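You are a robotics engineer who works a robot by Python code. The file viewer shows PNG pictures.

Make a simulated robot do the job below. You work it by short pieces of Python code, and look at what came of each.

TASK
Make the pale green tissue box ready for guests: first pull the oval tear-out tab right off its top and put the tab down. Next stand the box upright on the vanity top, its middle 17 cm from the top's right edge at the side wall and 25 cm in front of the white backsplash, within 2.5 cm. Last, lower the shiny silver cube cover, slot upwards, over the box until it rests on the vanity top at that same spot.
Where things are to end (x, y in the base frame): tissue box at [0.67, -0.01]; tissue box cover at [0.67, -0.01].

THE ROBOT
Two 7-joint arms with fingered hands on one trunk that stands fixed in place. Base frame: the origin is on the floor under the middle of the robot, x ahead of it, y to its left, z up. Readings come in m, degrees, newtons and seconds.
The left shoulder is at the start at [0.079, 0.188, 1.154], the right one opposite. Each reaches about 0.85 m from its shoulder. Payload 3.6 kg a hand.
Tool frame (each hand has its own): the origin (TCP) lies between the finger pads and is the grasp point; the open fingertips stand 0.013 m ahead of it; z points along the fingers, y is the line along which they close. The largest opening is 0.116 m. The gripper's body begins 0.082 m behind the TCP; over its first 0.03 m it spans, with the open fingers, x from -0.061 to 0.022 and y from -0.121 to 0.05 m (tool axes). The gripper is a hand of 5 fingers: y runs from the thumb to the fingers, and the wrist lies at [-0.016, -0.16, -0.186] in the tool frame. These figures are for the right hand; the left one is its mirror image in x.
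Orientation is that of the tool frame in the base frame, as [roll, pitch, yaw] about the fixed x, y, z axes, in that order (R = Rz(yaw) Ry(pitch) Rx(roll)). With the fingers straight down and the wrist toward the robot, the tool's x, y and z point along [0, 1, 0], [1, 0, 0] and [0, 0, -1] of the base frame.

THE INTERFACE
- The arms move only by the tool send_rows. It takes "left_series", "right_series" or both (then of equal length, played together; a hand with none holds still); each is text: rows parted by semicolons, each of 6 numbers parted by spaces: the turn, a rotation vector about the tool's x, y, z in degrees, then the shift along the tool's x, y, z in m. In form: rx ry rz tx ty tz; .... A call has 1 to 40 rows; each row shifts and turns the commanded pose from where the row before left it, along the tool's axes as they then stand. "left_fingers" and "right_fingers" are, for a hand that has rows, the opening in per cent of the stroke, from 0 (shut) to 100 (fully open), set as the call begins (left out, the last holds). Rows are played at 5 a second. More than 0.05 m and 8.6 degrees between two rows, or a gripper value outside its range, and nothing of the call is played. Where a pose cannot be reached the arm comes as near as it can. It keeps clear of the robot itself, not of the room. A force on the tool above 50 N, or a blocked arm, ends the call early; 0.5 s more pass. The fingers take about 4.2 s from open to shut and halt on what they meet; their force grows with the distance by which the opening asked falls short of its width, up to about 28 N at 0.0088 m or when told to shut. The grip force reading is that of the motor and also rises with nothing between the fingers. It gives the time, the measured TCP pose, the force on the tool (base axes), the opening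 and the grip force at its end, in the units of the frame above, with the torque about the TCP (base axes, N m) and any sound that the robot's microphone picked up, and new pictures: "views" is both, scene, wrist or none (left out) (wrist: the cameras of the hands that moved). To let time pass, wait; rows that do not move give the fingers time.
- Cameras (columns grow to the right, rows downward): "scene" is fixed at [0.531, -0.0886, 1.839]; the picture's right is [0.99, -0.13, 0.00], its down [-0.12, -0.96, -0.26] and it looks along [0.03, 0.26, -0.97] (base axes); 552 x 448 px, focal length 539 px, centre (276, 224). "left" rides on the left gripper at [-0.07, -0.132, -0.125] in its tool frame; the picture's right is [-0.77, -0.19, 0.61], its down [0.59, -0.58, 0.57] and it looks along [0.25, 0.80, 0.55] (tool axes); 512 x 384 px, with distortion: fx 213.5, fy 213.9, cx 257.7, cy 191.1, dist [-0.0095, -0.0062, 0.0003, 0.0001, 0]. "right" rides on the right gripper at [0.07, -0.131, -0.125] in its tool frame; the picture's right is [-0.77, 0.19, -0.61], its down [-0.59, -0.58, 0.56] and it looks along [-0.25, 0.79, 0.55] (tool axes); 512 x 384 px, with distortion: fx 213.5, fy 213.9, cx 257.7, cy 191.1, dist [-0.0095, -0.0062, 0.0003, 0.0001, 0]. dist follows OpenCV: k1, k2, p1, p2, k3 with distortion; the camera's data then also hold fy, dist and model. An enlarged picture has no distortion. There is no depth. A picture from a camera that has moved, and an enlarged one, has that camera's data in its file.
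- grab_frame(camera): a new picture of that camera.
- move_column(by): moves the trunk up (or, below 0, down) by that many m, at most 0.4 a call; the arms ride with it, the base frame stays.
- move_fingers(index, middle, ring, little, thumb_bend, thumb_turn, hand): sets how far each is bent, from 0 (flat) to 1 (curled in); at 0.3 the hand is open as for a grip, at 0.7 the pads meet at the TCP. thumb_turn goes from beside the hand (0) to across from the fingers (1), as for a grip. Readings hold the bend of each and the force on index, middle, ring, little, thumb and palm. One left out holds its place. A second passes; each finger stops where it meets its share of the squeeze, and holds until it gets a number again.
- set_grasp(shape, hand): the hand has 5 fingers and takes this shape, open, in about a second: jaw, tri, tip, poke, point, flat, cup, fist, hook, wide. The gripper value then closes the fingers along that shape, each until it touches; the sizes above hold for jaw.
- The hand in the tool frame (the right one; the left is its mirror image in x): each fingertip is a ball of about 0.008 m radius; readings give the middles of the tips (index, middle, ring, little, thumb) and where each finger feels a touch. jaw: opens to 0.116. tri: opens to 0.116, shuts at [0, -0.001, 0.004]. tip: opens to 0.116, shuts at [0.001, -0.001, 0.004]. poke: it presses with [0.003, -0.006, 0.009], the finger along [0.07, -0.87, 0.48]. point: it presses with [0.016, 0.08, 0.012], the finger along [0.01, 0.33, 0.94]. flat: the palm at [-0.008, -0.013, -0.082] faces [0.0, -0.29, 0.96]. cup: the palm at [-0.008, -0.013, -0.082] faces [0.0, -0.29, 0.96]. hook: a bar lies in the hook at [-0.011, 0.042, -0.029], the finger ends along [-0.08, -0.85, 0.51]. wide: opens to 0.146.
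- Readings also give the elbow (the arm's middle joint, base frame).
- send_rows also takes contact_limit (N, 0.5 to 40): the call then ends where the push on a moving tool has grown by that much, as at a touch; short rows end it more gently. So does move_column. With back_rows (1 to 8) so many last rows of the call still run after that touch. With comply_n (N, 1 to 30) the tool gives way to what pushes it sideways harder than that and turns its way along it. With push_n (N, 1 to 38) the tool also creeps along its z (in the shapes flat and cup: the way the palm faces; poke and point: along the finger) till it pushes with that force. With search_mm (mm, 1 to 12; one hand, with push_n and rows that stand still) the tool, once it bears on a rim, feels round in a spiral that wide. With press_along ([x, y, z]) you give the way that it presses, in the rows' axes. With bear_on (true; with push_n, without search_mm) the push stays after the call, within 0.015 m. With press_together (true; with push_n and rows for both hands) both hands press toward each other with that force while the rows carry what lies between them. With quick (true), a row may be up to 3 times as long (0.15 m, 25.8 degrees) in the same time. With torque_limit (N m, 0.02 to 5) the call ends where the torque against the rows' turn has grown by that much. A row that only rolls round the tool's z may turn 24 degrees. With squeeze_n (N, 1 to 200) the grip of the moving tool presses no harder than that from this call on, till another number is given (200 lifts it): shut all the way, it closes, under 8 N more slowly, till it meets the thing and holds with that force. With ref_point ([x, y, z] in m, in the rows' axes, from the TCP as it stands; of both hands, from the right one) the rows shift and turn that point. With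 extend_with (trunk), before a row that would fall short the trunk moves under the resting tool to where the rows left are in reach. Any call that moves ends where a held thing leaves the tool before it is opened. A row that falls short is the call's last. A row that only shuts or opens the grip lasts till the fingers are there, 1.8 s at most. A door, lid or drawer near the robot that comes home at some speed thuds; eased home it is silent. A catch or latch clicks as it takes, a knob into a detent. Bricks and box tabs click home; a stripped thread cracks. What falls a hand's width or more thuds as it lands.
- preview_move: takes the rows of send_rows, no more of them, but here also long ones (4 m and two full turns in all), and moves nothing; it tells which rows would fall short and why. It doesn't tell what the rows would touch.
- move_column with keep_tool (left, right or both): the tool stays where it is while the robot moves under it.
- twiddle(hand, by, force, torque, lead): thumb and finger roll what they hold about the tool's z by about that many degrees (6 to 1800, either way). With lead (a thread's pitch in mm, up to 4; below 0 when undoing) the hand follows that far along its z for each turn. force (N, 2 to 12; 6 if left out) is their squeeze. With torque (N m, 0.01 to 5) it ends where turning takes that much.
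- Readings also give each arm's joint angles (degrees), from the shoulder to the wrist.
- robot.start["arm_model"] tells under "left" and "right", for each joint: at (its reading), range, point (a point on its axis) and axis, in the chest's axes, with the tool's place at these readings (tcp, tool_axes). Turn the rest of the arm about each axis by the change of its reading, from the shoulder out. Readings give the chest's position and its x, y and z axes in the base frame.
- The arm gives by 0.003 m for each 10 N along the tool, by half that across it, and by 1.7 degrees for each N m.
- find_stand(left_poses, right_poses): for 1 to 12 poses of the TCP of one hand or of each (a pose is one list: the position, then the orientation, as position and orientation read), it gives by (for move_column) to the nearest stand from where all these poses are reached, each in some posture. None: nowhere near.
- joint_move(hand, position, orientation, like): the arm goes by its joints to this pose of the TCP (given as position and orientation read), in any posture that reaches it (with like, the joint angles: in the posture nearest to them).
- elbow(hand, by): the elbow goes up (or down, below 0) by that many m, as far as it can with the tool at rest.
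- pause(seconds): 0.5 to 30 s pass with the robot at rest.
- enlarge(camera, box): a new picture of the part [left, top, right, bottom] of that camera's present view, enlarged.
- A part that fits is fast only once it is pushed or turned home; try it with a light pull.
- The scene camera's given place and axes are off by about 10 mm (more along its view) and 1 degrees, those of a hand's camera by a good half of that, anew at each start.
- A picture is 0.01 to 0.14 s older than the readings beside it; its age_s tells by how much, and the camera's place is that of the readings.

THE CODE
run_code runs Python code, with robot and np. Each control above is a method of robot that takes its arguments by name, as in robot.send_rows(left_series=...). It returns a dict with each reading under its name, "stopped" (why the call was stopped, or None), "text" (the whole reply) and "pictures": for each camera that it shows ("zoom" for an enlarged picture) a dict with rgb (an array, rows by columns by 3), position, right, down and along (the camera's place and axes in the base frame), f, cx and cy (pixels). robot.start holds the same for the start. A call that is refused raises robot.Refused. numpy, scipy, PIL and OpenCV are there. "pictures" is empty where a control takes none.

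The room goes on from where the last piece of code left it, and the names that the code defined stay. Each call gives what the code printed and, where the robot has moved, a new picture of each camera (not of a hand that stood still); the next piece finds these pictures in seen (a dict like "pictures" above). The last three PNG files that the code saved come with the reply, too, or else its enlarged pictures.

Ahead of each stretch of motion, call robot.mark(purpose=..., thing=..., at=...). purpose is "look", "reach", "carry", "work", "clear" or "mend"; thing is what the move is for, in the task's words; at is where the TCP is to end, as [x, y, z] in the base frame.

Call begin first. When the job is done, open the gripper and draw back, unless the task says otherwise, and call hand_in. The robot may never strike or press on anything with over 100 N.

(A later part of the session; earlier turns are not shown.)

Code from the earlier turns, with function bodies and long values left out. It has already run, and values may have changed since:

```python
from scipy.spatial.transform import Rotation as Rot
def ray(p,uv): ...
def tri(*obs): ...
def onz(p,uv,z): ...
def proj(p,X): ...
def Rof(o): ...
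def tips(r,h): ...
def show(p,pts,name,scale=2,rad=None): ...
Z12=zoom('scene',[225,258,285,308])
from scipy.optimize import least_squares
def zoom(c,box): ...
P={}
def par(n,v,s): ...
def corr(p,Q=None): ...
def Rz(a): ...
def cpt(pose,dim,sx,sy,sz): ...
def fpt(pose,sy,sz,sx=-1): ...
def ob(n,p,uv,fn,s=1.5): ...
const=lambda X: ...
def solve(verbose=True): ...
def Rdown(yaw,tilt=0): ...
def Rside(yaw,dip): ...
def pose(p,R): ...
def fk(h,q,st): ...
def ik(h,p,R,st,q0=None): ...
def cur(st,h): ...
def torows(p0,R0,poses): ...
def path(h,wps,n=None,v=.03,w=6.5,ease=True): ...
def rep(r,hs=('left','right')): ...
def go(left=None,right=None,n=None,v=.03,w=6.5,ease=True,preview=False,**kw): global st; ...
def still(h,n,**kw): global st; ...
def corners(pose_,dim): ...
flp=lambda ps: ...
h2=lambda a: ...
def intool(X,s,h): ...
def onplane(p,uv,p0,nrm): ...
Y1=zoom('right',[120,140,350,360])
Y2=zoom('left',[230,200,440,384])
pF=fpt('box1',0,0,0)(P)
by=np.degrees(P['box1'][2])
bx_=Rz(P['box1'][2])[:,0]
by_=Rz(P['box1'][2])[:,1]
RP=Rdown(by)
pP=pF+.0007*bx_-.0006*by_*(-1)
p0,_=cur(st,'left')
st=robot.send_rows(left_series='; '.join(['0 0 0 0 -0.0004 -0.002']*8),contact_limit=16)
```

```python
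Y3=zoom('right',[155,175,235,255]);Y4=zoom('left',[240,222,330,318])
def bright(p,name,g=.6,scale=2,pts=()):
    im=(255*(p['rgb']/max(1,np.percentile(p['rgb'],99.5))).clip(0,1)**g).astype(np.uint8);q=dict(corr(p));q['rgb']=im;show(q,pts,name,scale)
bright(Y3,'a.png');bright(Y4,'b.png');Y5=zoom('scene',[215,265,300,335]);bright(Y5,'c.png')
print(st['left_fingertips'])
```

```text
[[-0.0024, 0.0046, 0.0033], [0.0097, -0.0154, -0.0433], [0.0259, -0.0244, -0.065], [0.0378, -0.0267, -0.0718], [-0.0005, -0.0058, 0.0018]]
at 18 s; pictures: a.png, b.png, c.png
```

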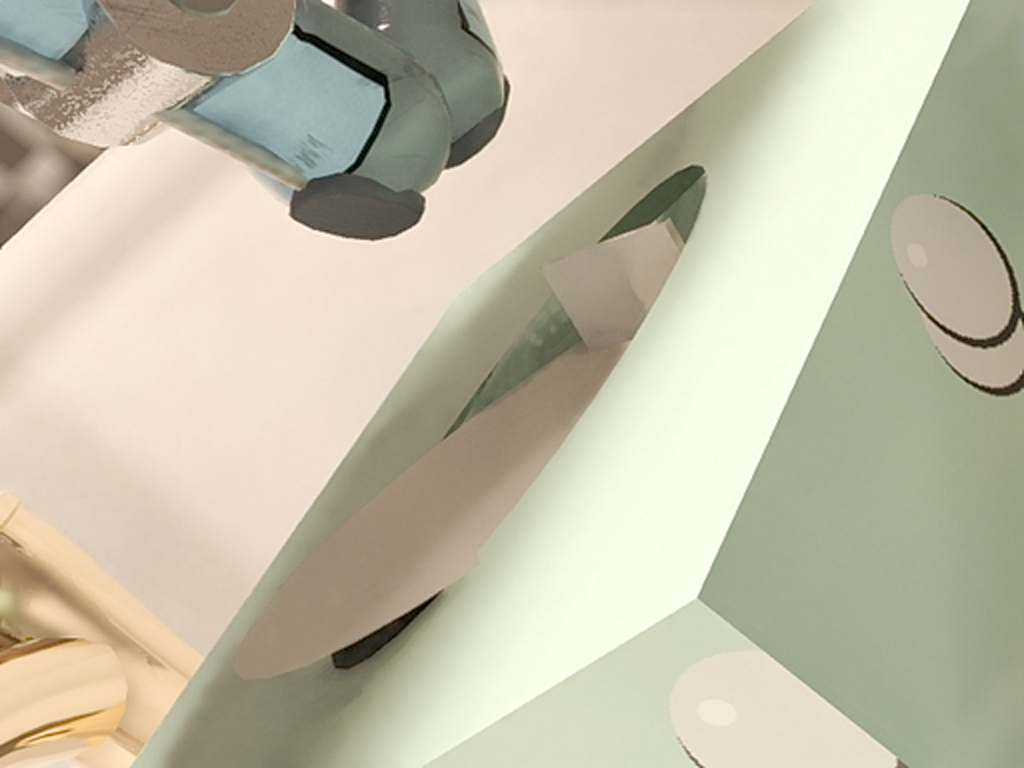

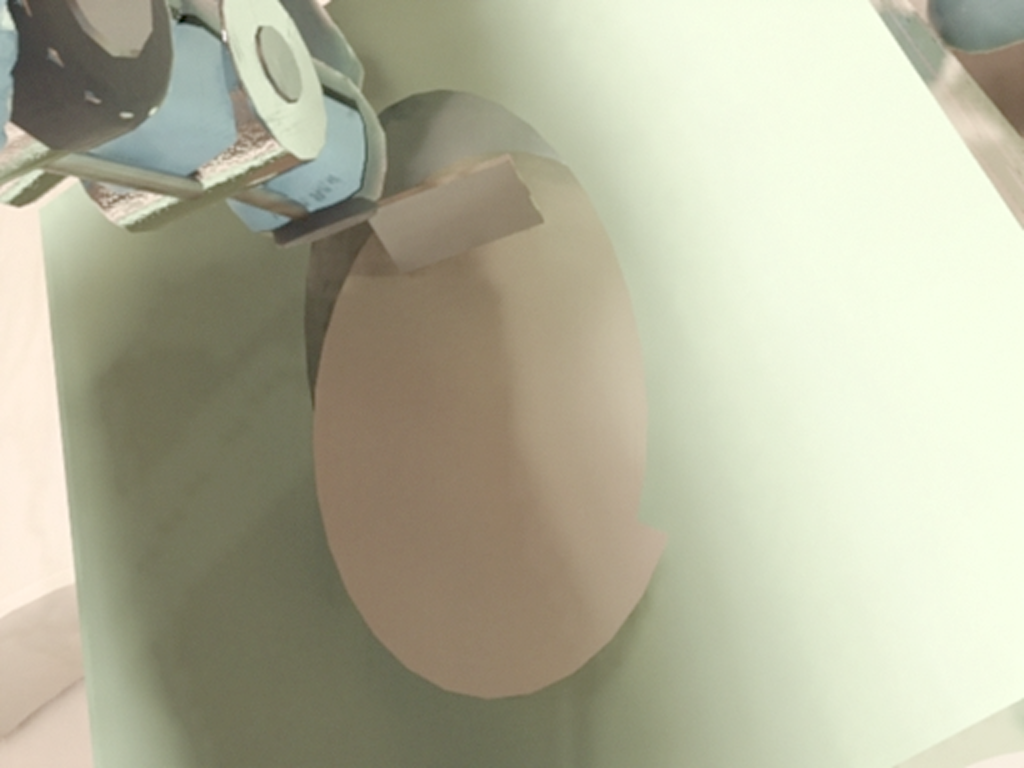

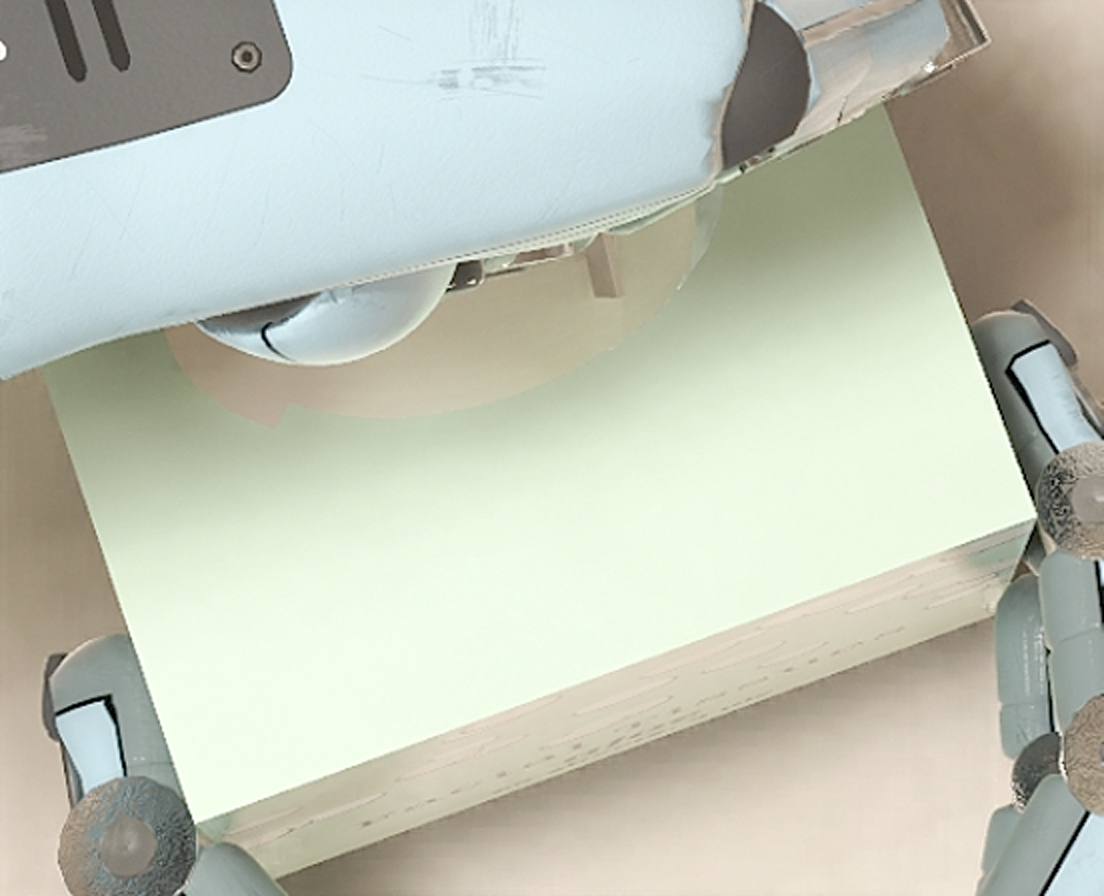

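```python
B1=np.r_[P['box1'][:2],P['zt'][0]+P['bd'][2]];RB=Rz(P['box1'][2]);inb=lambda X:RB.T@(X-B1)
c3,c4,c5=corr(Y3),corr(Y4),corr(Y5)
for n,o in dict(Ntop=[(c3,(542,266)),(c4,(364,212))],Nbot=[(c3,(588,350)),(c4,(402,273))],Stop=[(c3,(665,222)),(c4,(508,161)),(c5,(621,297))],Sbot=[(c4,(544,222)),(c5,(596,297))]).items():
    X,e=tri(*[(p,h2(u)) for p,u in o]);print(n,X,inb(X),e)
B0=np.r_[P['box0'][:2],B1[2]]
for u in [(90,265),(468,185),(340,100),(220,356),(290,347),(240,120)]: print('orig',Rz(P['box0'][2]).T@(onz(corr(Z12),u,B1[2]+.001)-B0))
for u in [(445,90),(570,168),(630,290),(647,420),(638,520),(305,330),(315,410),(385,112)]: print('hole',inb(onz(c4,h2(u),B1[2])))
for u in [(697,166),(340,668),(445,437),(480,552)]: print('holeR',inb(onz(c3,h2(u),B1[2])))
edge=[(c4,u) for u in [(314,430),(329,545),(380,640),(440,688),(495,698),(560,682),(620,622),(668,540),(335,305),(365,240),(555,160)]]+[(c3,u) for u in [(236,668),(250,680),(300,668),(390,620),(470,574),(270,602),(350,515),(445,437),(540,370)]]+[(c5,u) for u in [(275,428),(220,403),(175,360),(695,230),(685,283)]]
fl=[(c3,(542,266),(1,1)),(c4,(364,212),(1,1)),(c3,(588,350),(1,0)),(c4,(402,273),(1,0)),(c3,(665,222),(-1,1)),(c4,(508,161),(-1,1)),(c4,(544,222),(-1,0))]
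def fittab(edge,fl,x0):
    def f(x):
        R=Rot.from_euler('xyz',x[3:6]).as_matrix();r=[];t=np.linspace(0,2*np.pi,720)
        E=x[:3]+np.c_[x[6]*np.cos(t),x[7]*np.sin(t),0*t]@R.T;pc={}
        for p,u in edge:
            if id(p) not in pc:
                d=E-p['position'];pc[id(p)]=np.c_[p['cx']+p['f']*(d@p['right'])/(d@p['along']),p['cy']+p['f']*(d@p['down'])/(d@p['along'])]
            q=pc[id(p)];i=np.argmin(np.linalg.norm(q[:-1]-h2(u),axis=1));tt=q[i+1]-q[i];dd=h2(u)-q[i];r.append((tt[0]*dd[1]-tt[1]*dd[0])/np.linalg.norm(tt))
        for p,u,s in fl: r+=list(proj(p,x[:3]+R@[.0194,s[0]*.0089,s[1]*.0101])-h2(u))
        return np.r_[r,(x[6]-.034)*3000,(x[7]-.021)*3000]
    o=least_squares(f,x0,x_scale=[.01]*3+[.2]*3+[.01]*2,loss='soft_l1',f_scale=3);print(o.fun.round(1));return o.x
tb=fittab(edge,fl,np.r_[B1,0,.3,.23,.034,.021]);print(tb,inb(tb[:3]),np.degrees(tb[3:6]))
```

```text
Ntop [0.5338 0.041  1.0008] [0.0189 0.0062 0.0035] [0.0006 0.0006]
Nbot [0.5305 0.0424 0.9913] [ 0.0161  0.0083 -0.006 ] [0.0006 0.0006]
Stop [0.5338 0.0217 0.9983] [ 0.0144 -0.0126  0.001 ] [0.0009 0.0013 0.001 ]
Sbot [0.5299 0.0224 0.9925] [ 0.0108 -0.011  -0.0048] [0.0003 0.0003]
orig [-0.0338  0.005   0.001 ]
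orig [ 0.0338 -0.0039  0.001 ]
orig [0.0175 0.018  0.001 ]
orig [-0.0173 -0.0179  0.001 ]
orig [-0.0052 -0.0205  0.001 ]
orig [-0.0005  0.0206  0.001 ]
hole [ 0.031  -0.0075  0.    ]
hole [ 0.0113 -0.0181  0.    ]
hole [-0.0054 -0.0188  0.    ]
hole [-0.0184 -0.0152  0.    ]
hole [-0.0263 -0.0106  0.    ]
hole [0.0129 0.0192 0.    ]
hole [0.003  0.0204 0.    ]
hole [0.0335 0.0009 0.    ]
holeR [ 0.0247 -0.0123  0.    ]
holeR [-0.0347  0.0034  0.    ]
holeR [0.0008 0.0155 0.    ]
holeR [-0.0308 -0.0143  0.    ]
[  0.1   0.4  -0.9  -1.6  -3.8  -4.2  -6.7  -3.4   0.8   1.8   1.8   7.5
   7.5   3.2   0.7   2.5   0.6   0.2  -1.9  -3.9   7.8   9.8  12.3 -10.2
  -3.9  -0.8  -0.5   1.1   5.3   1.2  -2.1   0.4   3.4  -1.7  -0.6   0.1
   3.6  -0.8   2.8   2.2   0.4]
[0.5128 0.0303 0.9938 0.21   0.2224 0.1741 0.0347 0.0211] [-0.004   0.0007 -0.0035] [12.0314 12.7417  9.9731]
at 18 s; pictures: none, as the robot has not moved
```

```python
for u in [(665,218),(703,178),(460,420),(495,370)]:
    print(inb(onplane(c3,h2(u),B1+RB[:,0]*.055,RB[:,0])),inb(onplane(c3,h2(u),B1+RB[:,1]*.055,RB[:,1])))
Y1=zoom('right',[120,140,350,360]);Y2=zoom('left',[205,180,420,384])
t=np.linspace(0,2*np.pi,37);hole=list(B1+np.c_[.0347*np.cos(t),.0207*np.sin(t),0*t]@RB.T)
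pts=corners('box1','bd')+hole
show(corr(Y1),pts,'a.png');show(corr(Y2),pts,'b.png')
Y8=zoom('right',[180,186,222,222]);bright(Y8,'c.png',g=.5)
```

```text
[ 0.055   0.0232 -0.0105] [ 0.0902  0.055  -0.02  ]
[ 0.055   0.0143 -0.0094] [ 0.1027  0.055  -0.022 ]
[ 0.055   0.0761 -0.0156] [ 0.0371  0.055  -0.0103]
[ 0.055   0.0639 -0.0129] [ 0.047   0.055  -0.0107]
at 18 s; pictures: a.png, b.png, c.png
```

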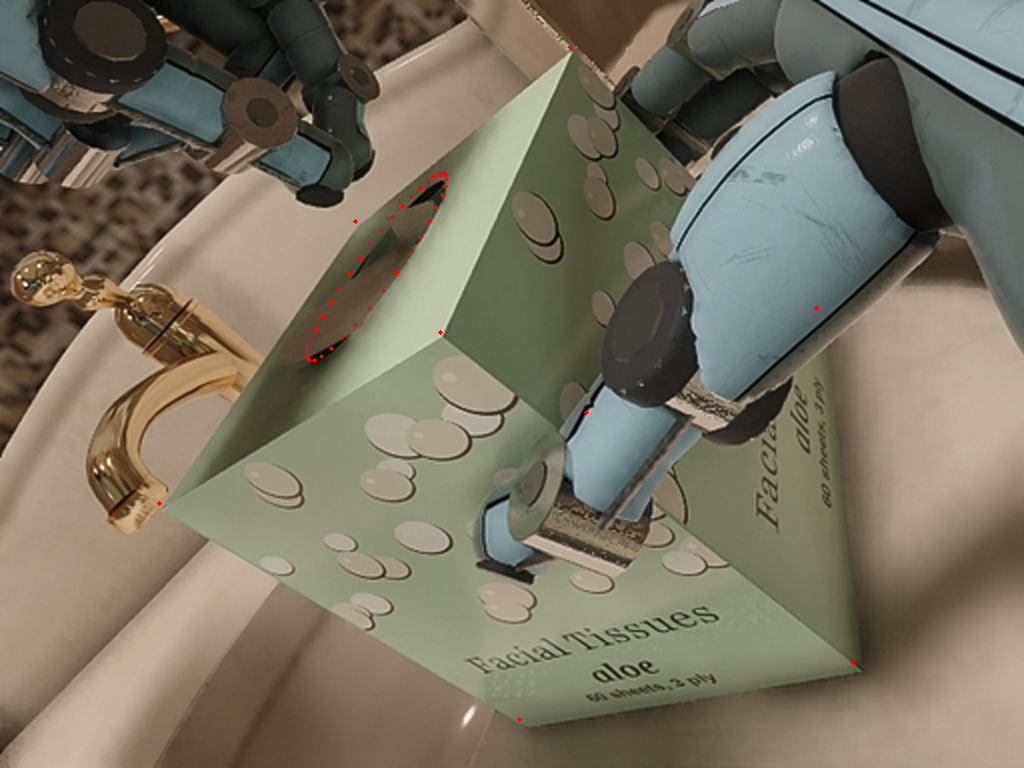

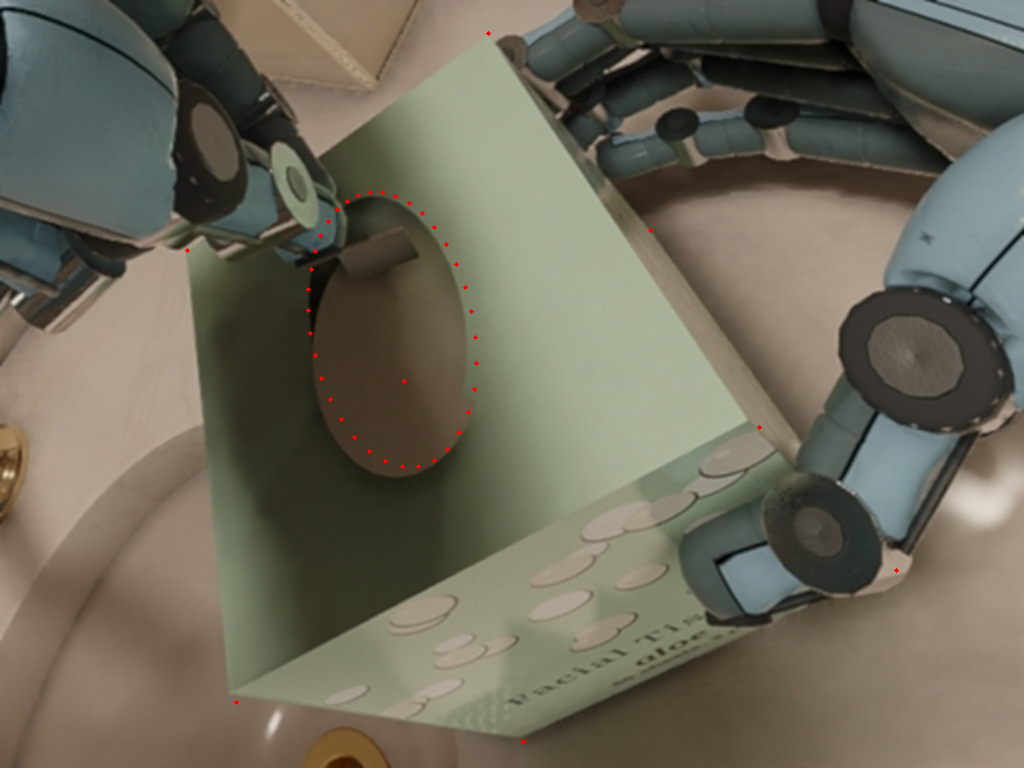

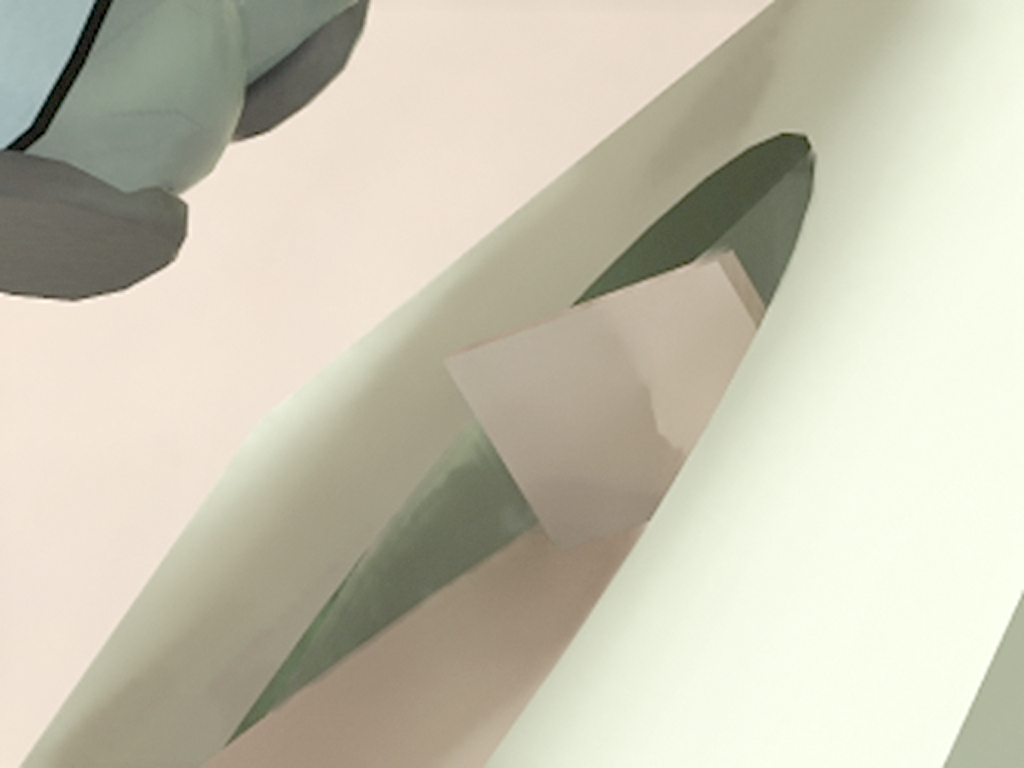

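```python
def nudge(p,c,ctr):
    R=Rot.from_rotvec(c[:3]).as_matrix();q=dict(p);q['position']=ctr+R@(p['position']-ctr)+c[3:]
    for k in('right','down','along'): q[k]=R@p[k]
    return q
def fitnudge(obs,ctr):
    f=lambda c:np.r_[np.concatenate([proj(nudge(p,c,ctr),X)-h2(u) for p,u,X in obs]),c[:3]/.004,c[3:]/.001]
    o=least_squares(f,np.zeros(6),x_scale=.001);print(o.x,o.fun.round(1));return o.x
bc=lambda *s:cpt('box1','bd',*s)(P)
pl,Rl=cur(st,'left');pr,Rr=cur(st,'right')
nl=fitnudge([(corr(Y2),u,bc(*s)) for u,s in [((486,37),(1,-1,1)),((746,421),(-1,-1,1)),((230,693),(-1,1,1)),((187,250),(1,1,1)),((521,736),(-1,1,0))]],pl)
nr=fitnudge([(corr(Y1),u,bc(*s)) for u,s in [((165,507),(-1,1,1)),((444,336),(-1,-1,1)),((572,51),(1,-1,1)),((861,671),(-1,-1,0)),((527,727),(-1,1,0))]],pr)
d3,d4=nudge(c3,nr,pr),nudge(c4,nl,pl);mp={id(c3):d3,id(c4):d4}
tb=fittab([(mp[id(p)],u) for p,u in edge if id(p) in mp],[(mp[id(p)],u,s) for p,u,s in fl],tb);print(tb,inb(tb[:3]),np.degrees(tb[3:6]))
RT=Rot.from_euler('xyz',tb[3:6]).as_matrix()
for n,v in dict(flaptop=[.0201,0,.0101],flapbase=[.0201,0,0],front=[.0347,0,0],rear=[-.0347,0,0],left=[0,.021,0],right=[0,-.021,0]).items(): print(n,inb(tb[:3]+RT@v))
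print([inb(x) for x in tips(st,'left')[[0,4]]],inb(pl))
for n,uv in [('i nail',(350,182)),('i back',(373,160)),('i back2',(368,120)),('DIP',(378,85)),('t nail',(320,207)),('t pad',(350,185))]:
    print(n,intool(onplane(nudge(corr(Y1),nr,pr),h2(uv),pl-.002*Rl[:,0],Rl[:,0]),st,'left'))
```

```text
[ 0.0011 -0.0023  0.0015 -0.0016 -0.0015  0.0006] [-0.6 -1.5  0.3  0.5  1.3  0.5 -0.4 -0.7 -0.8  0.5  0.3 -0.6  0.4 -1.6
 -1.5  0.6]
[ 0.006  -0.0021 -0.0001  0.0006  0.001   0.0009] [-0.7  0.9  0.3  0.3  1.1 -0.1 -0.4 -0.9 -0.9 -0.8  1.5 -0.5 -0.   0.6
  1.   0.9]
[-0.5 -0.1 -0.7 -0.2 -1.   0.1 -1.9  1.  -0.2  0.5  0.1  1.5  1.8  0.6
 -0.8  1.3  0.1  0.9 -0.5 -2.2 -0.1  0.1  0.8  1.6  2.1 -0.8 -0.   0.
 -0.7  0.4  0.4  0.8 -0.7  0.4  1.8 -0.6]
[0.5114 0.0285 0.9954 0.2129 0.2262 0.1604 0.0346 0.0208] [-0.0058 -0.0008 -0.0019] [12.199  12.9626  9.1874]
flaptop [ 0.0158 -0.0046  0.0032]
flapbase [ 0.0137 -0.0023 -0.0064]
front [ 0.0279 -0.0033 -0.0097]
rear [-0.0395  0.0017  0.0059]
left [-0.0033  0.0196  0.0024]
right [-0.0083 -0.0212 -0.0062]
[array([ 0.021 , -0.0017,  0.0252]), array([0.0106, 0.0003, 0.0267])] [0.0164 0.0008 0.0285]
i nail [-0.002  -0.0043  0.0084]
i back [-0.002   0.0081  0.0098]
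i back2 [-0.002   0.0195  0.0017]
DIP [-0.002   0.0348 -0.0026]
t nail [-0.002  -0.0177  0.0063]
t pad [-0.002  -0.0051  0.0089]
at 18 s; pictures: none, as the robot has not moved
```

```python
fromb=lambda v:B1+RB@np.array(v)
def Rtab(pitch,roll,dyaw=0): return RB@Rot.from_euler('xyz',[roll,pitch,dyaw],degrees=True).as_matrix()@Rdown(0)
offL=np.array([.0008,.0008,-.0003])
R1=Rtab(6,6,-3)
robot.mark(purpose='mend',thing='oval tear-out tab',at=[float(x) for x in fromb([-.004,.002,.009])])
go(left=[(fromb([.0125,-.0035,.022])+offL,R1)],n=4,left_fingers=11)
go(left=[(fromb([.0115,-.003,.0105])+offL,R1)],n=8,ease=False,contact_limit=1.5)
print([inb(x) for x in tips(st,'left')[[0,4]]])
Y3=zoom('right',[155,175,235,255]);Y4=zoom('left',[225,205,315,300]);bright(Y3,'a.png');bright(Y4,'b.png')
```

```text
t 18.9 stopped: None
left [0.5296, 0.0305, 1.0189] [-173.9, -6.4, 100.2] F [-0.8, 0.2, 0.4] T [0.01, 0.01, 0.02] w 0.0164 gf 0.0 ff [0.1, 0.0, 0.0, 0.0, 0.0, 0.0] q [98.5, 45.4, -70.3, 115.4, 59.2, -102.8, 93.8]
  > right_touch: [[0.0079, 0.0554, 0.0038], [-0.0103, 0.0547, 0.0039], [-0.0282, 0.0554, -0.0009], -, [-0.0002, -0.0541, 0.0034]]
  > left joints allow a turn about the tool's z of: [140.0, -80.0]
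t 21.1 stopped: stopped in row 8 (left hand): the force on the tool changed by as much as was asked; the commanded pose now lies on the row's line, as far along as the tool got
left [0.5308, 0.0302, 1.0105] [-173.9, -5.9, 99.6] F [-0.6, 0.2, 0.6] T [0.0, -0.02, 0.02] w 0.0144 gf 0.0 ff [1.3, 0.0, 0.0, 0.0, 0.0, 0.1] q [97.4, 45.7, -70.6, 116.2, 58.1, -101.8, 94.1]
  > left_touch: [[-0.0036, 0.0203, 0.0122], -, -, -, -]
  > right_touch: [[0.0082, 0.055, 0.0042], [-0.009, 0.0547, 0.0042], [-0.0279, 0.0559, -0.0017], -, [-0.0001, -0.054, 0.0039]]
  > left joints allow a turn about the tool's z of: [140.0, -80.0]
  > stopped in row 8 (left hand): the force on the tool changed by as much as was asked; the commanded pose now lies on the row's line, as far along as the tool got
[array([ 0.03  , -0.0035,  0.0068]), array([-0.0029, -0.0034,  0.0105])]
at 21 s; pictures: scene, left, a.png, b.png
```

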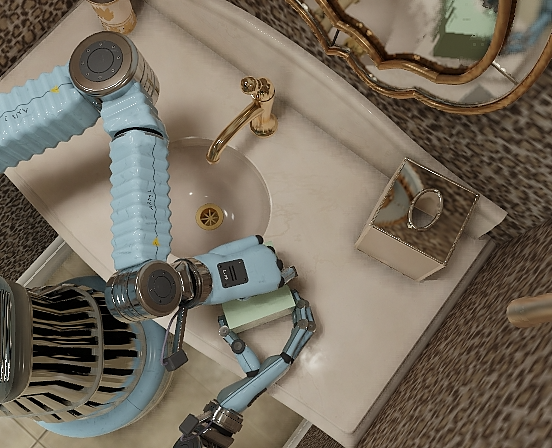

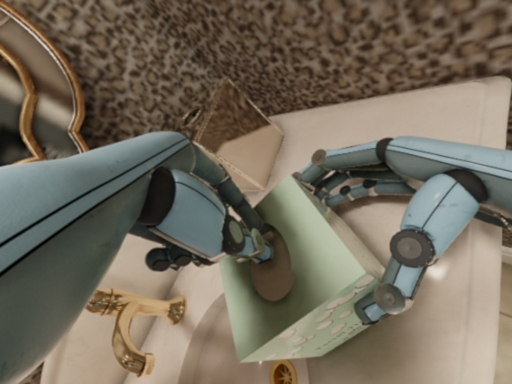

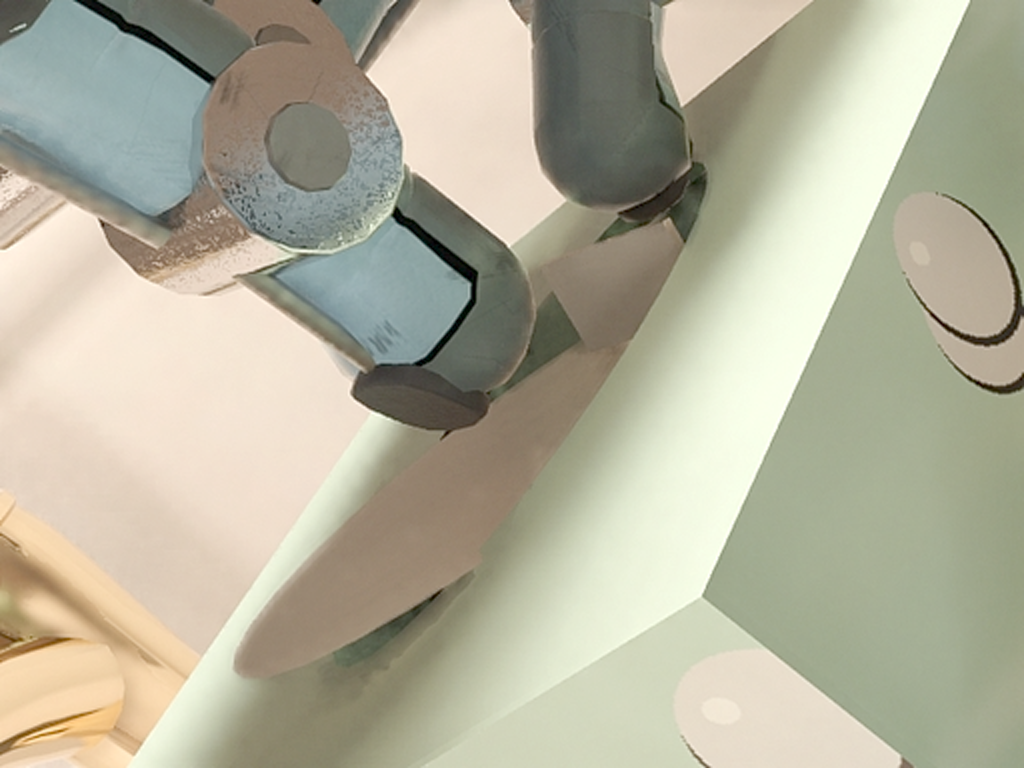

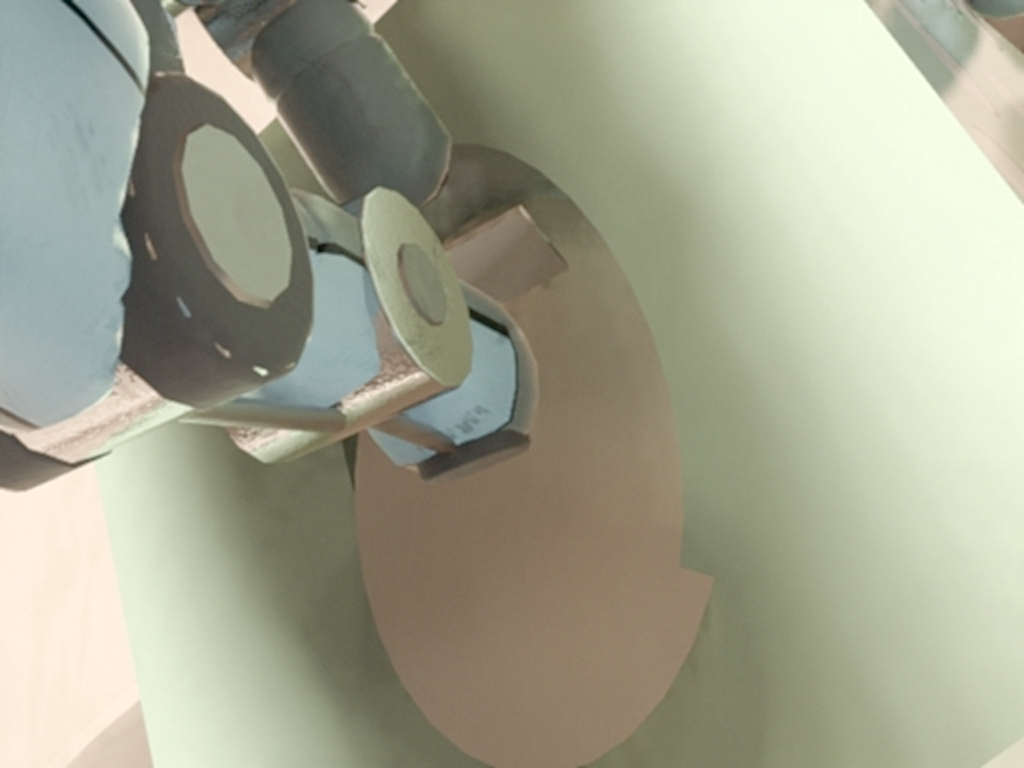

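```python
go(left=[(fromb([.0065,-.0035,.0117])+offL,Rtab(11,7,-3)),(fromb([-.001,-.001,.0117])+offL,Rtab(13,8,-3)),(fromb([-.009,.0015,.0122])+offL,Rtab(15,8,-3))],n=12,ease=False,contact_limit=3)
print([inb(x) for x in tips(st,'left')[[0,4]]])
Y3=zoom('right',[150,178,230,258]);Y4=zoom('left',[225,205,315,310]);bright(Y3,'a.png');bright(Y4,'b.png')
```

```text
t 22.7 stopped: stopped in row 6 (left hand): the force on the tool changed by as much as was asked; the commanded pose now lies on the row's line, as far along as the tool got
left [0.5293, 0.0308, 1.0102] [-170.8, -6.4, 99.3] F [-0.1, 0.8, 1.6] T [-0.03, -0.02, 0.0] w 0.0132 gf 0.0 ff [2.3, 0.0, 0.0, 0.1, 0.0, 0.0] q [97.4, 45.4, -69.5, 113.6, 61.1, -101.5, 91.7]
  > left_touch: [[-0.004, 0.0209, 0.0107], -, -, -, -]
  > right_touch: [[0.0083, 0.0544, 0.0042], [-0.0093, 0.0542, 0.0043], [-0.0277, 0.0557, -0.001], -, [-0.0011, -0.0541, 0.0041]]
  > left joints allow a turn about the tool's z of: [130.0, -80.0]
  > stopped in row 6 (left hand): the force on the tool changed by as much as was asked; the commanded pose now lies on the row's line, as far along as the tool got
[array([ 0.0267, -0.0038,  0.0046]), array([-0.0043, -0.0024,  0.0111])]
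at 23 s; pictures: scene, left, a.png, b.png
```

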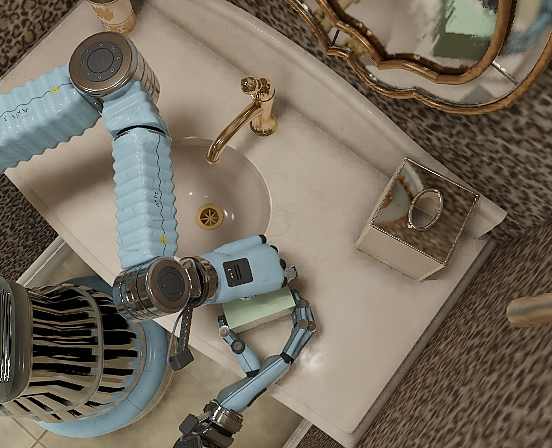

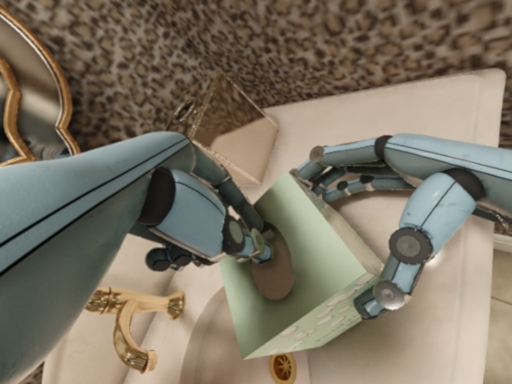

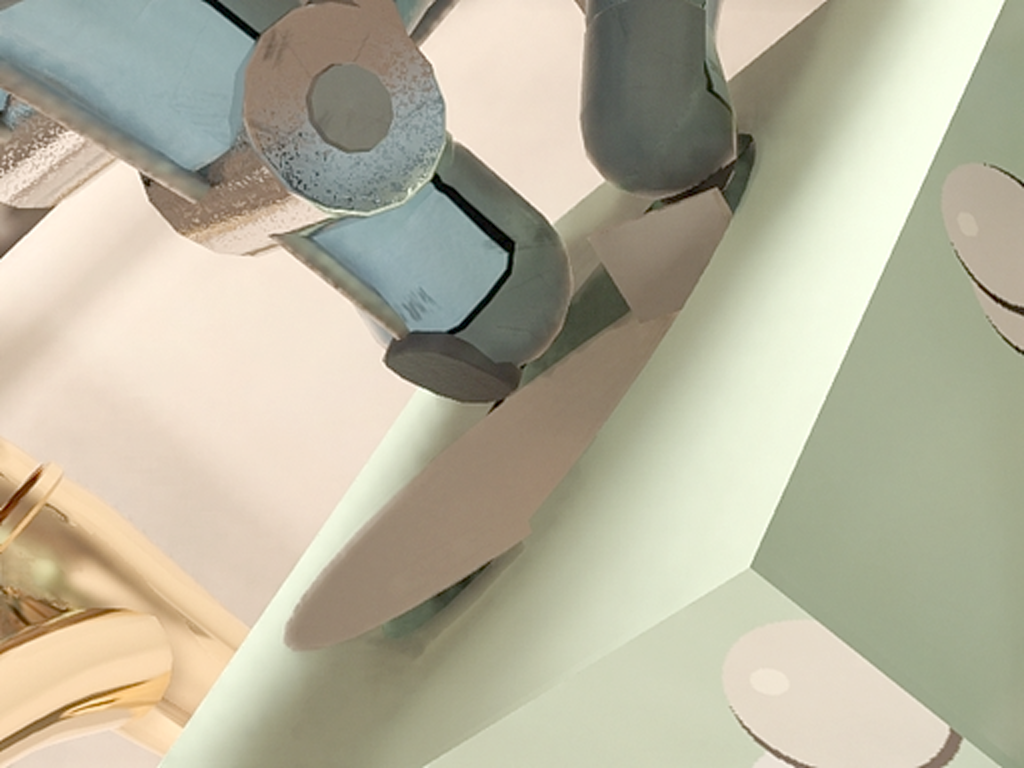

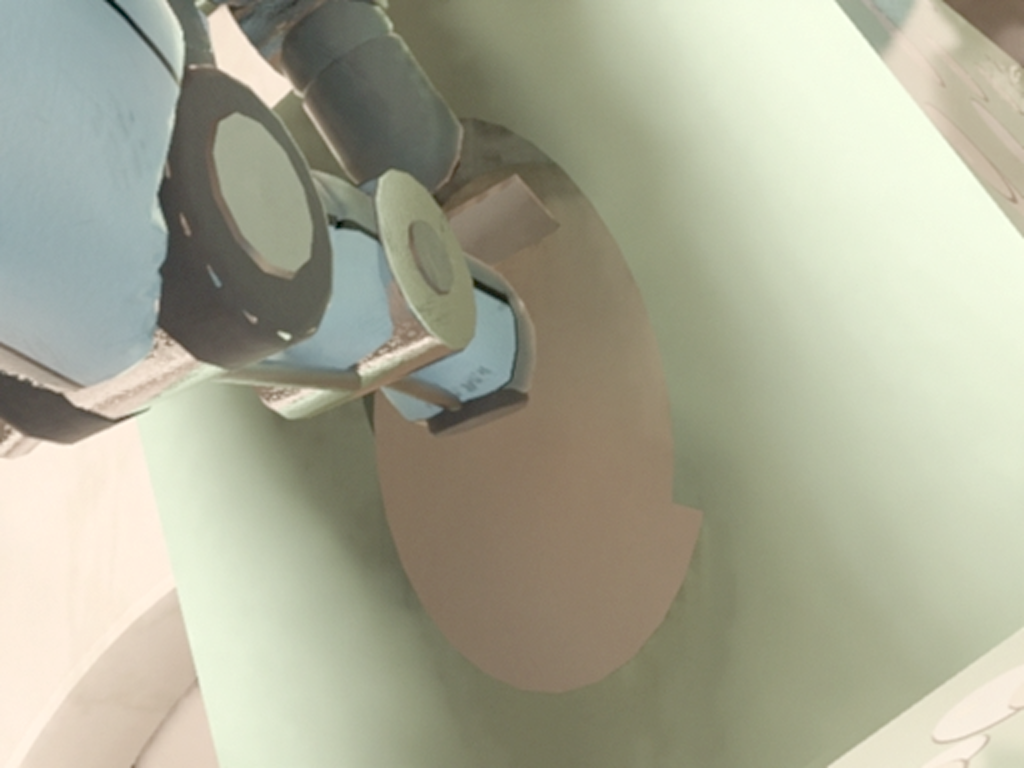

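```python
go(left=[(fromb([.003,-.003,.0122])+offL,Rtab(10,7,-3)),(fromb([-.003,-.001,.0117])+offL,Rtab(11.5,7,-3)),(fromb([-.010,.0015,.0117])+offL,Rtab(13,7,-3))],n=10,ease=False,contact_limit=6)
print([inb(x) for x in tips(st,'left')[[0,4]]])
Y3=zoom('right',[150,178,230,258]);Y4=zoom('left',[225,205,315,310]);bright(Y3,'a.png');bright(Y4,'b.png')
```

```text
t 25.2 stopped: None
left [0.5076, 0.0285, 1.0077] [-166.2, -7.2, 98.7] F [0.1, 0.1, -0.3] T [-0.03, 0.0, 0.0] w 0.0128 gf 0.1 ff [0.2, 0.0, 0.1, 0.0, 0.4, 0.0] q [99.9, 45.9, -71.3, 114.4, 67.8, -100.9, 93.2]
  > left_touch: [-, -, -, -, [-0.0042, -0.019, 0.0132]]
  > right_touch: [[0.0098, 0.0548, 0.0051], [-0.0094, 0.0556, 0.0038], [-0.0263, 0.0561, -0.0004], -, [0.0021, -0.0543, -0.0179]]
  > left joints allow a turn about the tool's z of: [140.0, -80.0]
[array([ 0.0025, -0.0008,  0.0017]), array([-0.0247, -0.    ,  0.0112])]
at 25 s; pictures: scene, left, a.png, b.png
```

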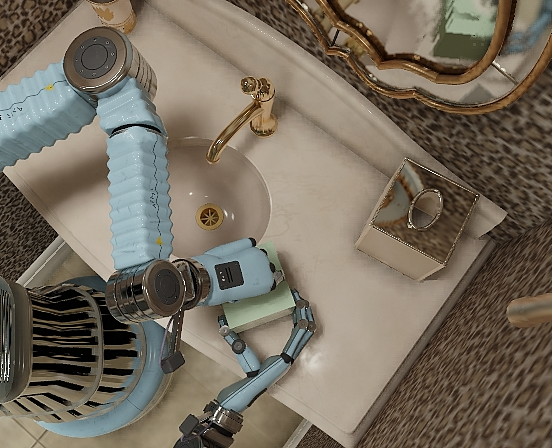

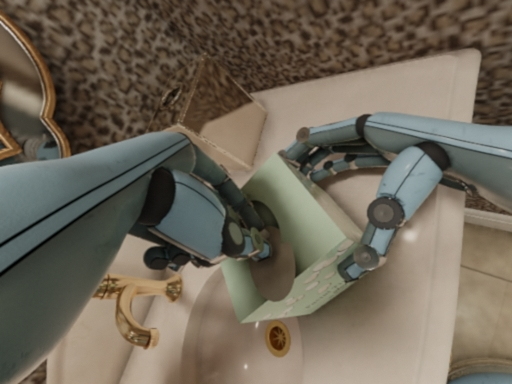

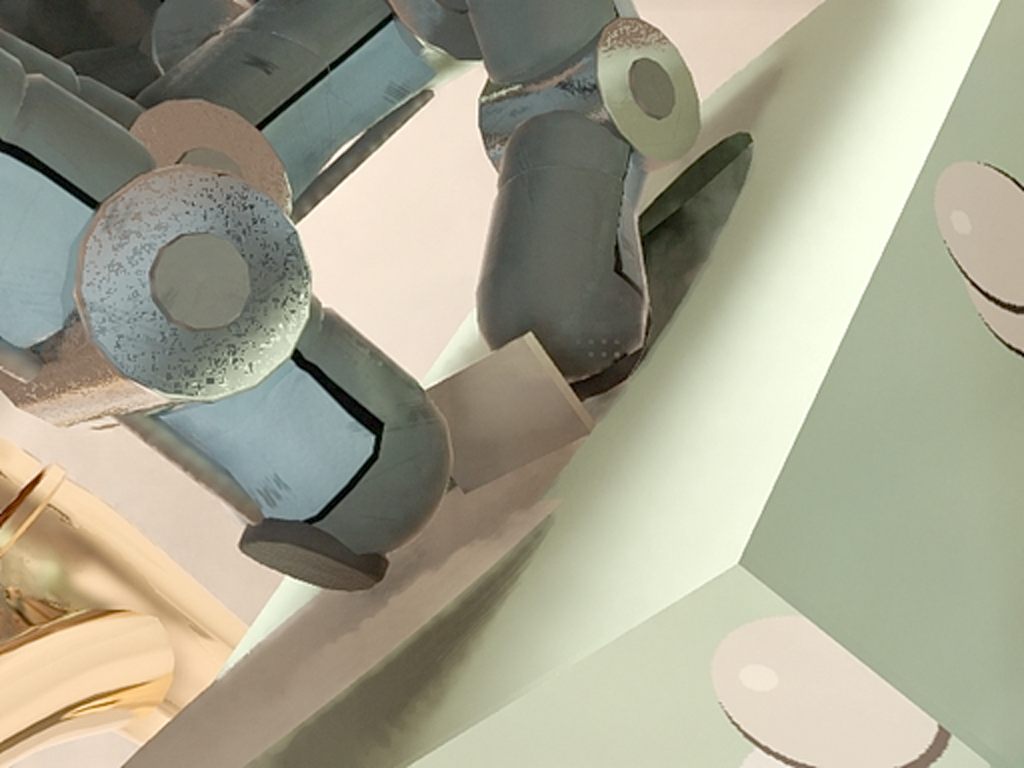

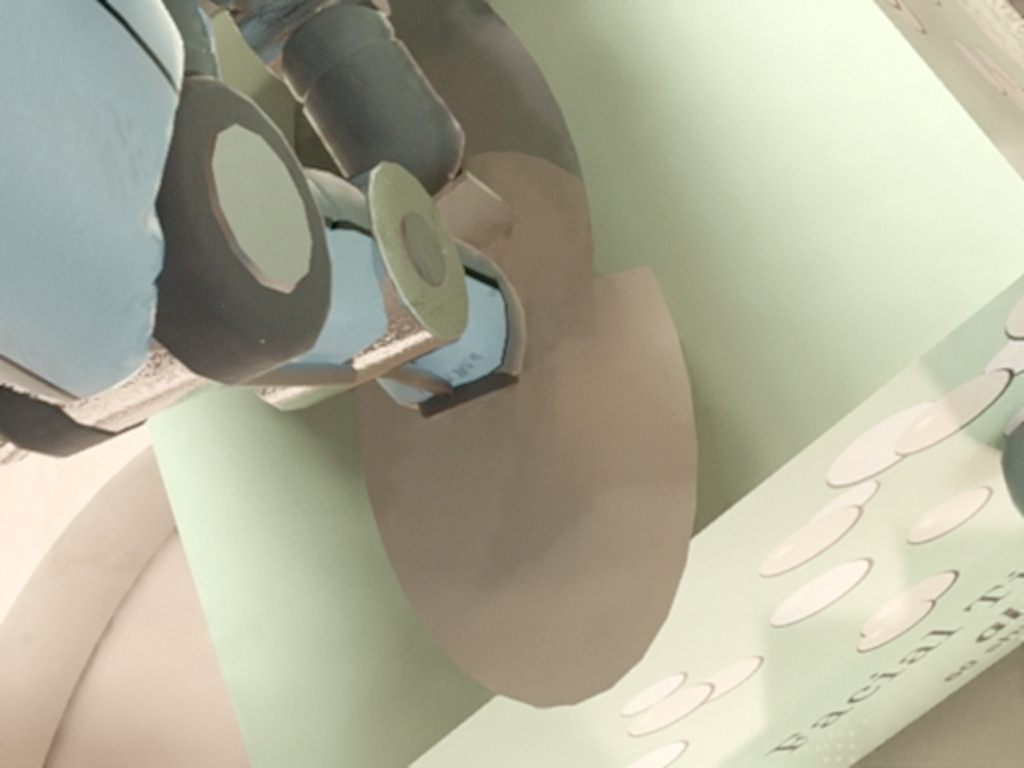

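```python
Y1=zoom('right',[120,140,350,360]);Y2=zoom('left',[200,140,400,335]);Y9=zoom('right',[135,205,215,290])
show(corr(Y1),corners('box1','bd'),'a.png');show(corr(Y2),corners('box1','bd'),'b.png');bright(Y9,'c.png')
```

```text
at 25 s; pictures: a.png, b.png, c.png
```

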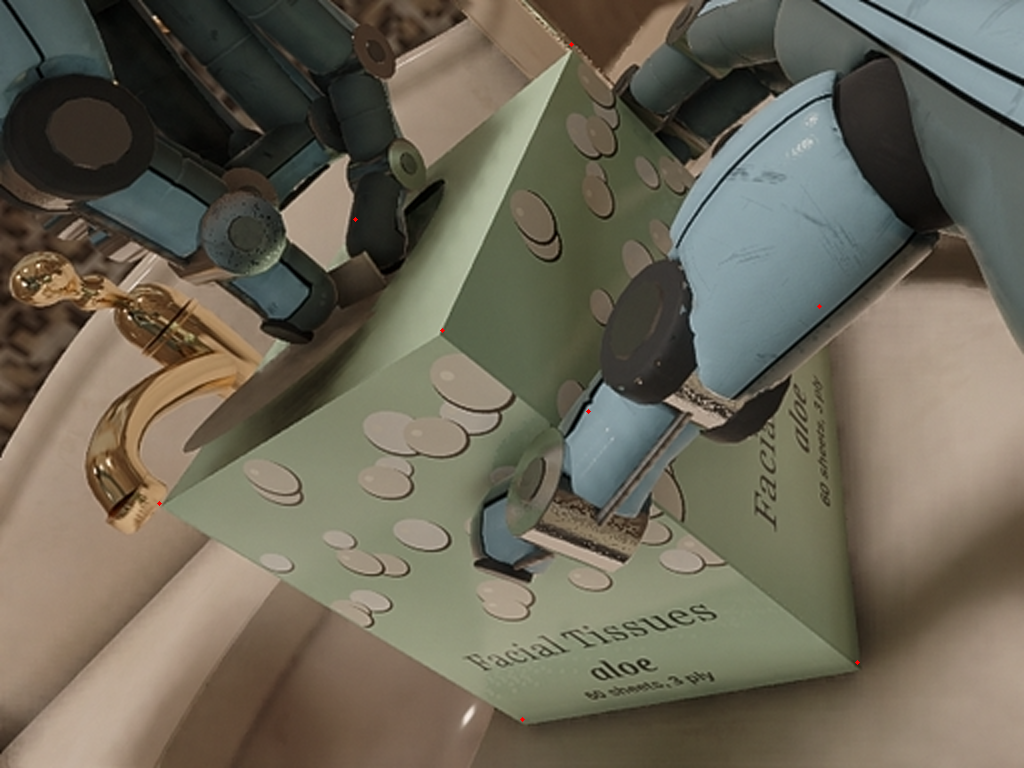

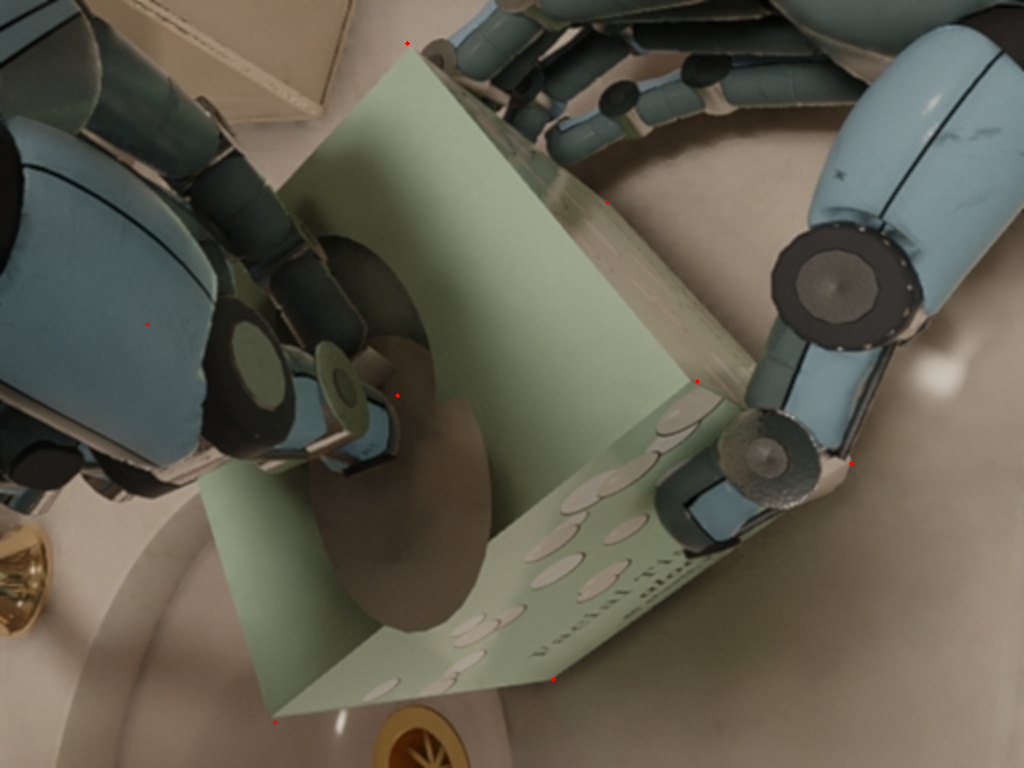

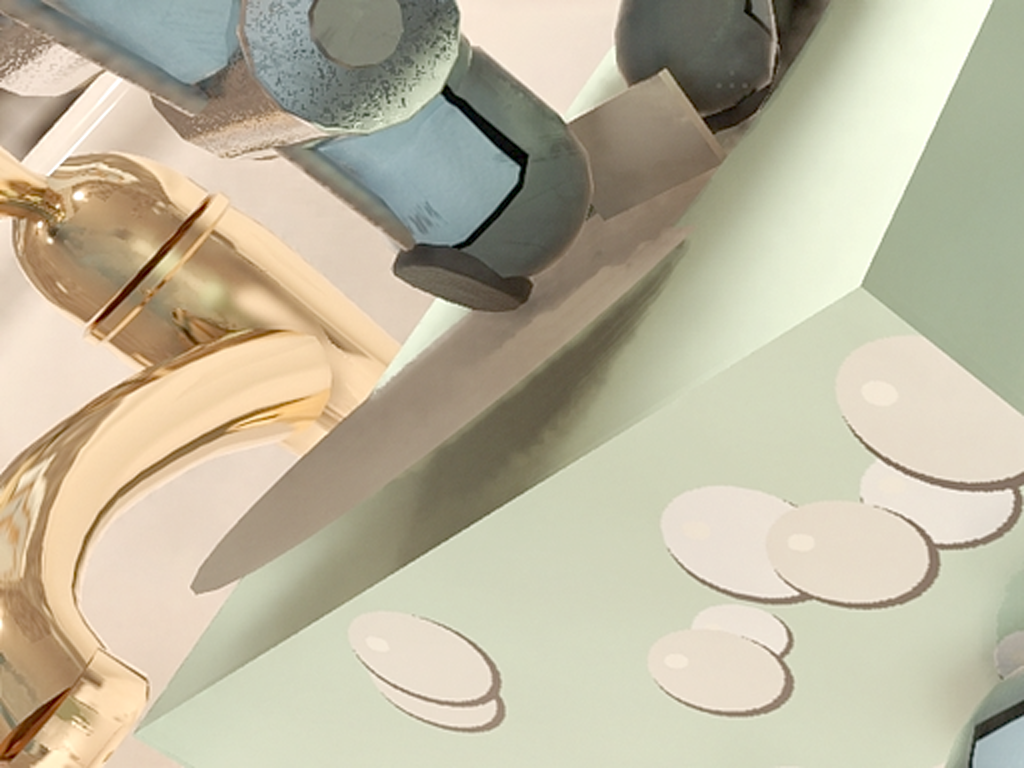

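```python
pl,Rl=cur(st,'left');pr,Rr=cur(st,'right')
nl=fitnudge([(corr(Y2),u,bc(*s)) for u,s in [((410,48),(1,-1,1)),((690,380),(-1,-1,1)),((274,717),(-1,1,1)),((553,679),(-1,1,0))]],pl)
nr=fitnudge([(corr(Y1),u,bc(*s)) for u,s in [((164,505),(-1,1,1)),((442,335),(-1,-1,1)),((572,51),(1,-1,1)),((858,670),(-1,-1,0)),((525,724),(-1,1,0))]],pr)
d3,d9,d4=nudge(corr(Y3),nr,pr),nudge(corr(Y9),nr,pr),nudge(corr(Y4),nl,pl)
edge=[(d4,u) for u in [(500,151),(545,158),(580,178),(652,270),(685,360),(698,450),(690,550),(645,655),(555,708),(470,680),(405,590),(365,470)]]+[(d9,u) for u in [(192,590),(240,580),(350,510),(500,400),(620,295),(250,510),(340,425)]]
fl=[(d3,(526,335),(-1,1)),(d3,(588,433),(-1,0)),(d3,(466,493),(1,0)),(d4,(467,176),(-1,1)),(d4,(516,222),(-1,0))]
x0=tb.copy();x0[:3]=fromb([-.025,0,.001]);tb=fittab(edge,fl,x0);print(inb(tb[:3]),np.degrees(tb[3:6]),tb[6:])
RT=Rot.from_euler('xyz',tb[3:6]).as_matrix()
for n,v in dict(flaptop=[.0201,0,.0101],flapbase=[.0201,0,0],front=[.0347,0,0],rear=[-.0347,0,0],left=[0,.021,0],right=[0,-.021,0]).items(): print(n,inb(tb[:3]+RT@v),intool(tb[:3]+RT@v-nl[3:],st,'left'))
print(st['left_fingertips'],st['left_bend'])
```

```text
[ 0.0009 -0.0042  0.001  -0.0011 -0.001   0.0012] [-1.2 -1.   0.9  0.3  0.3  0.5 -0.5 -0.1  0.2 -1.   0.3 -1.1 -1.   1.2]
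[ 0.0039 -0.0037  0.0017  0.0004 -0.0005  0.001 ] [-0.8  0.9  0.3  0.3  0.7 -0.8  0.1 -0.9 -0.6 -0.4  1.  -0.9  0.4  0.4
 -0.5  1. ]
[-0.3  0.5  0.6  0.1  0.1  0.2 -0.2 -0.7 -0.4  1.2 -1.2 -1.1  1.4  0.2
 -0.1  1.3 -0.1  0.2 -0.7 -1.1  2.2  0.9 -1.   0.2 -0.5  0.6  2.4  2.
 -1.4  2.5  0.3]
[-0.0315  0.0022  0.0033] [ 6.6254 13.757  13.7645] [0.0348 0.0211]
flaptop [-0.0096  0.0011  0.0083] [0.0014 0.0018 0.0031]
flapbase [-0.0119  0.0023 -0.0014] [0.0011 0.0018 0.0132]
front [ 0.0022  0.0024 -0.0049] [0.002  0.0163 0.0134]
rear [-0.0652  0.002   0.0116] [-0.0019 -0.053   0.0127]
left [-0.031   0.023   0.0057] [ 0.021  -0.0195  0.0136]
right [-0.0319 -0.0187  0.001 ] [-0.0209 -0.0171  0.0125]
[[-0.001, 0.0137, 0.0055], [0.0095, -0.0193, -0.042], [0.0244, -0.0266, -0.0527], [0.0371, -0.0286, -0.0604], [-0.0013, -0.015, 0.0027]] [0.65, 0.93, 0.96, 0.97, 0.65, 1.0]
at 25 s; pictures: none, as the robot has not moved
```

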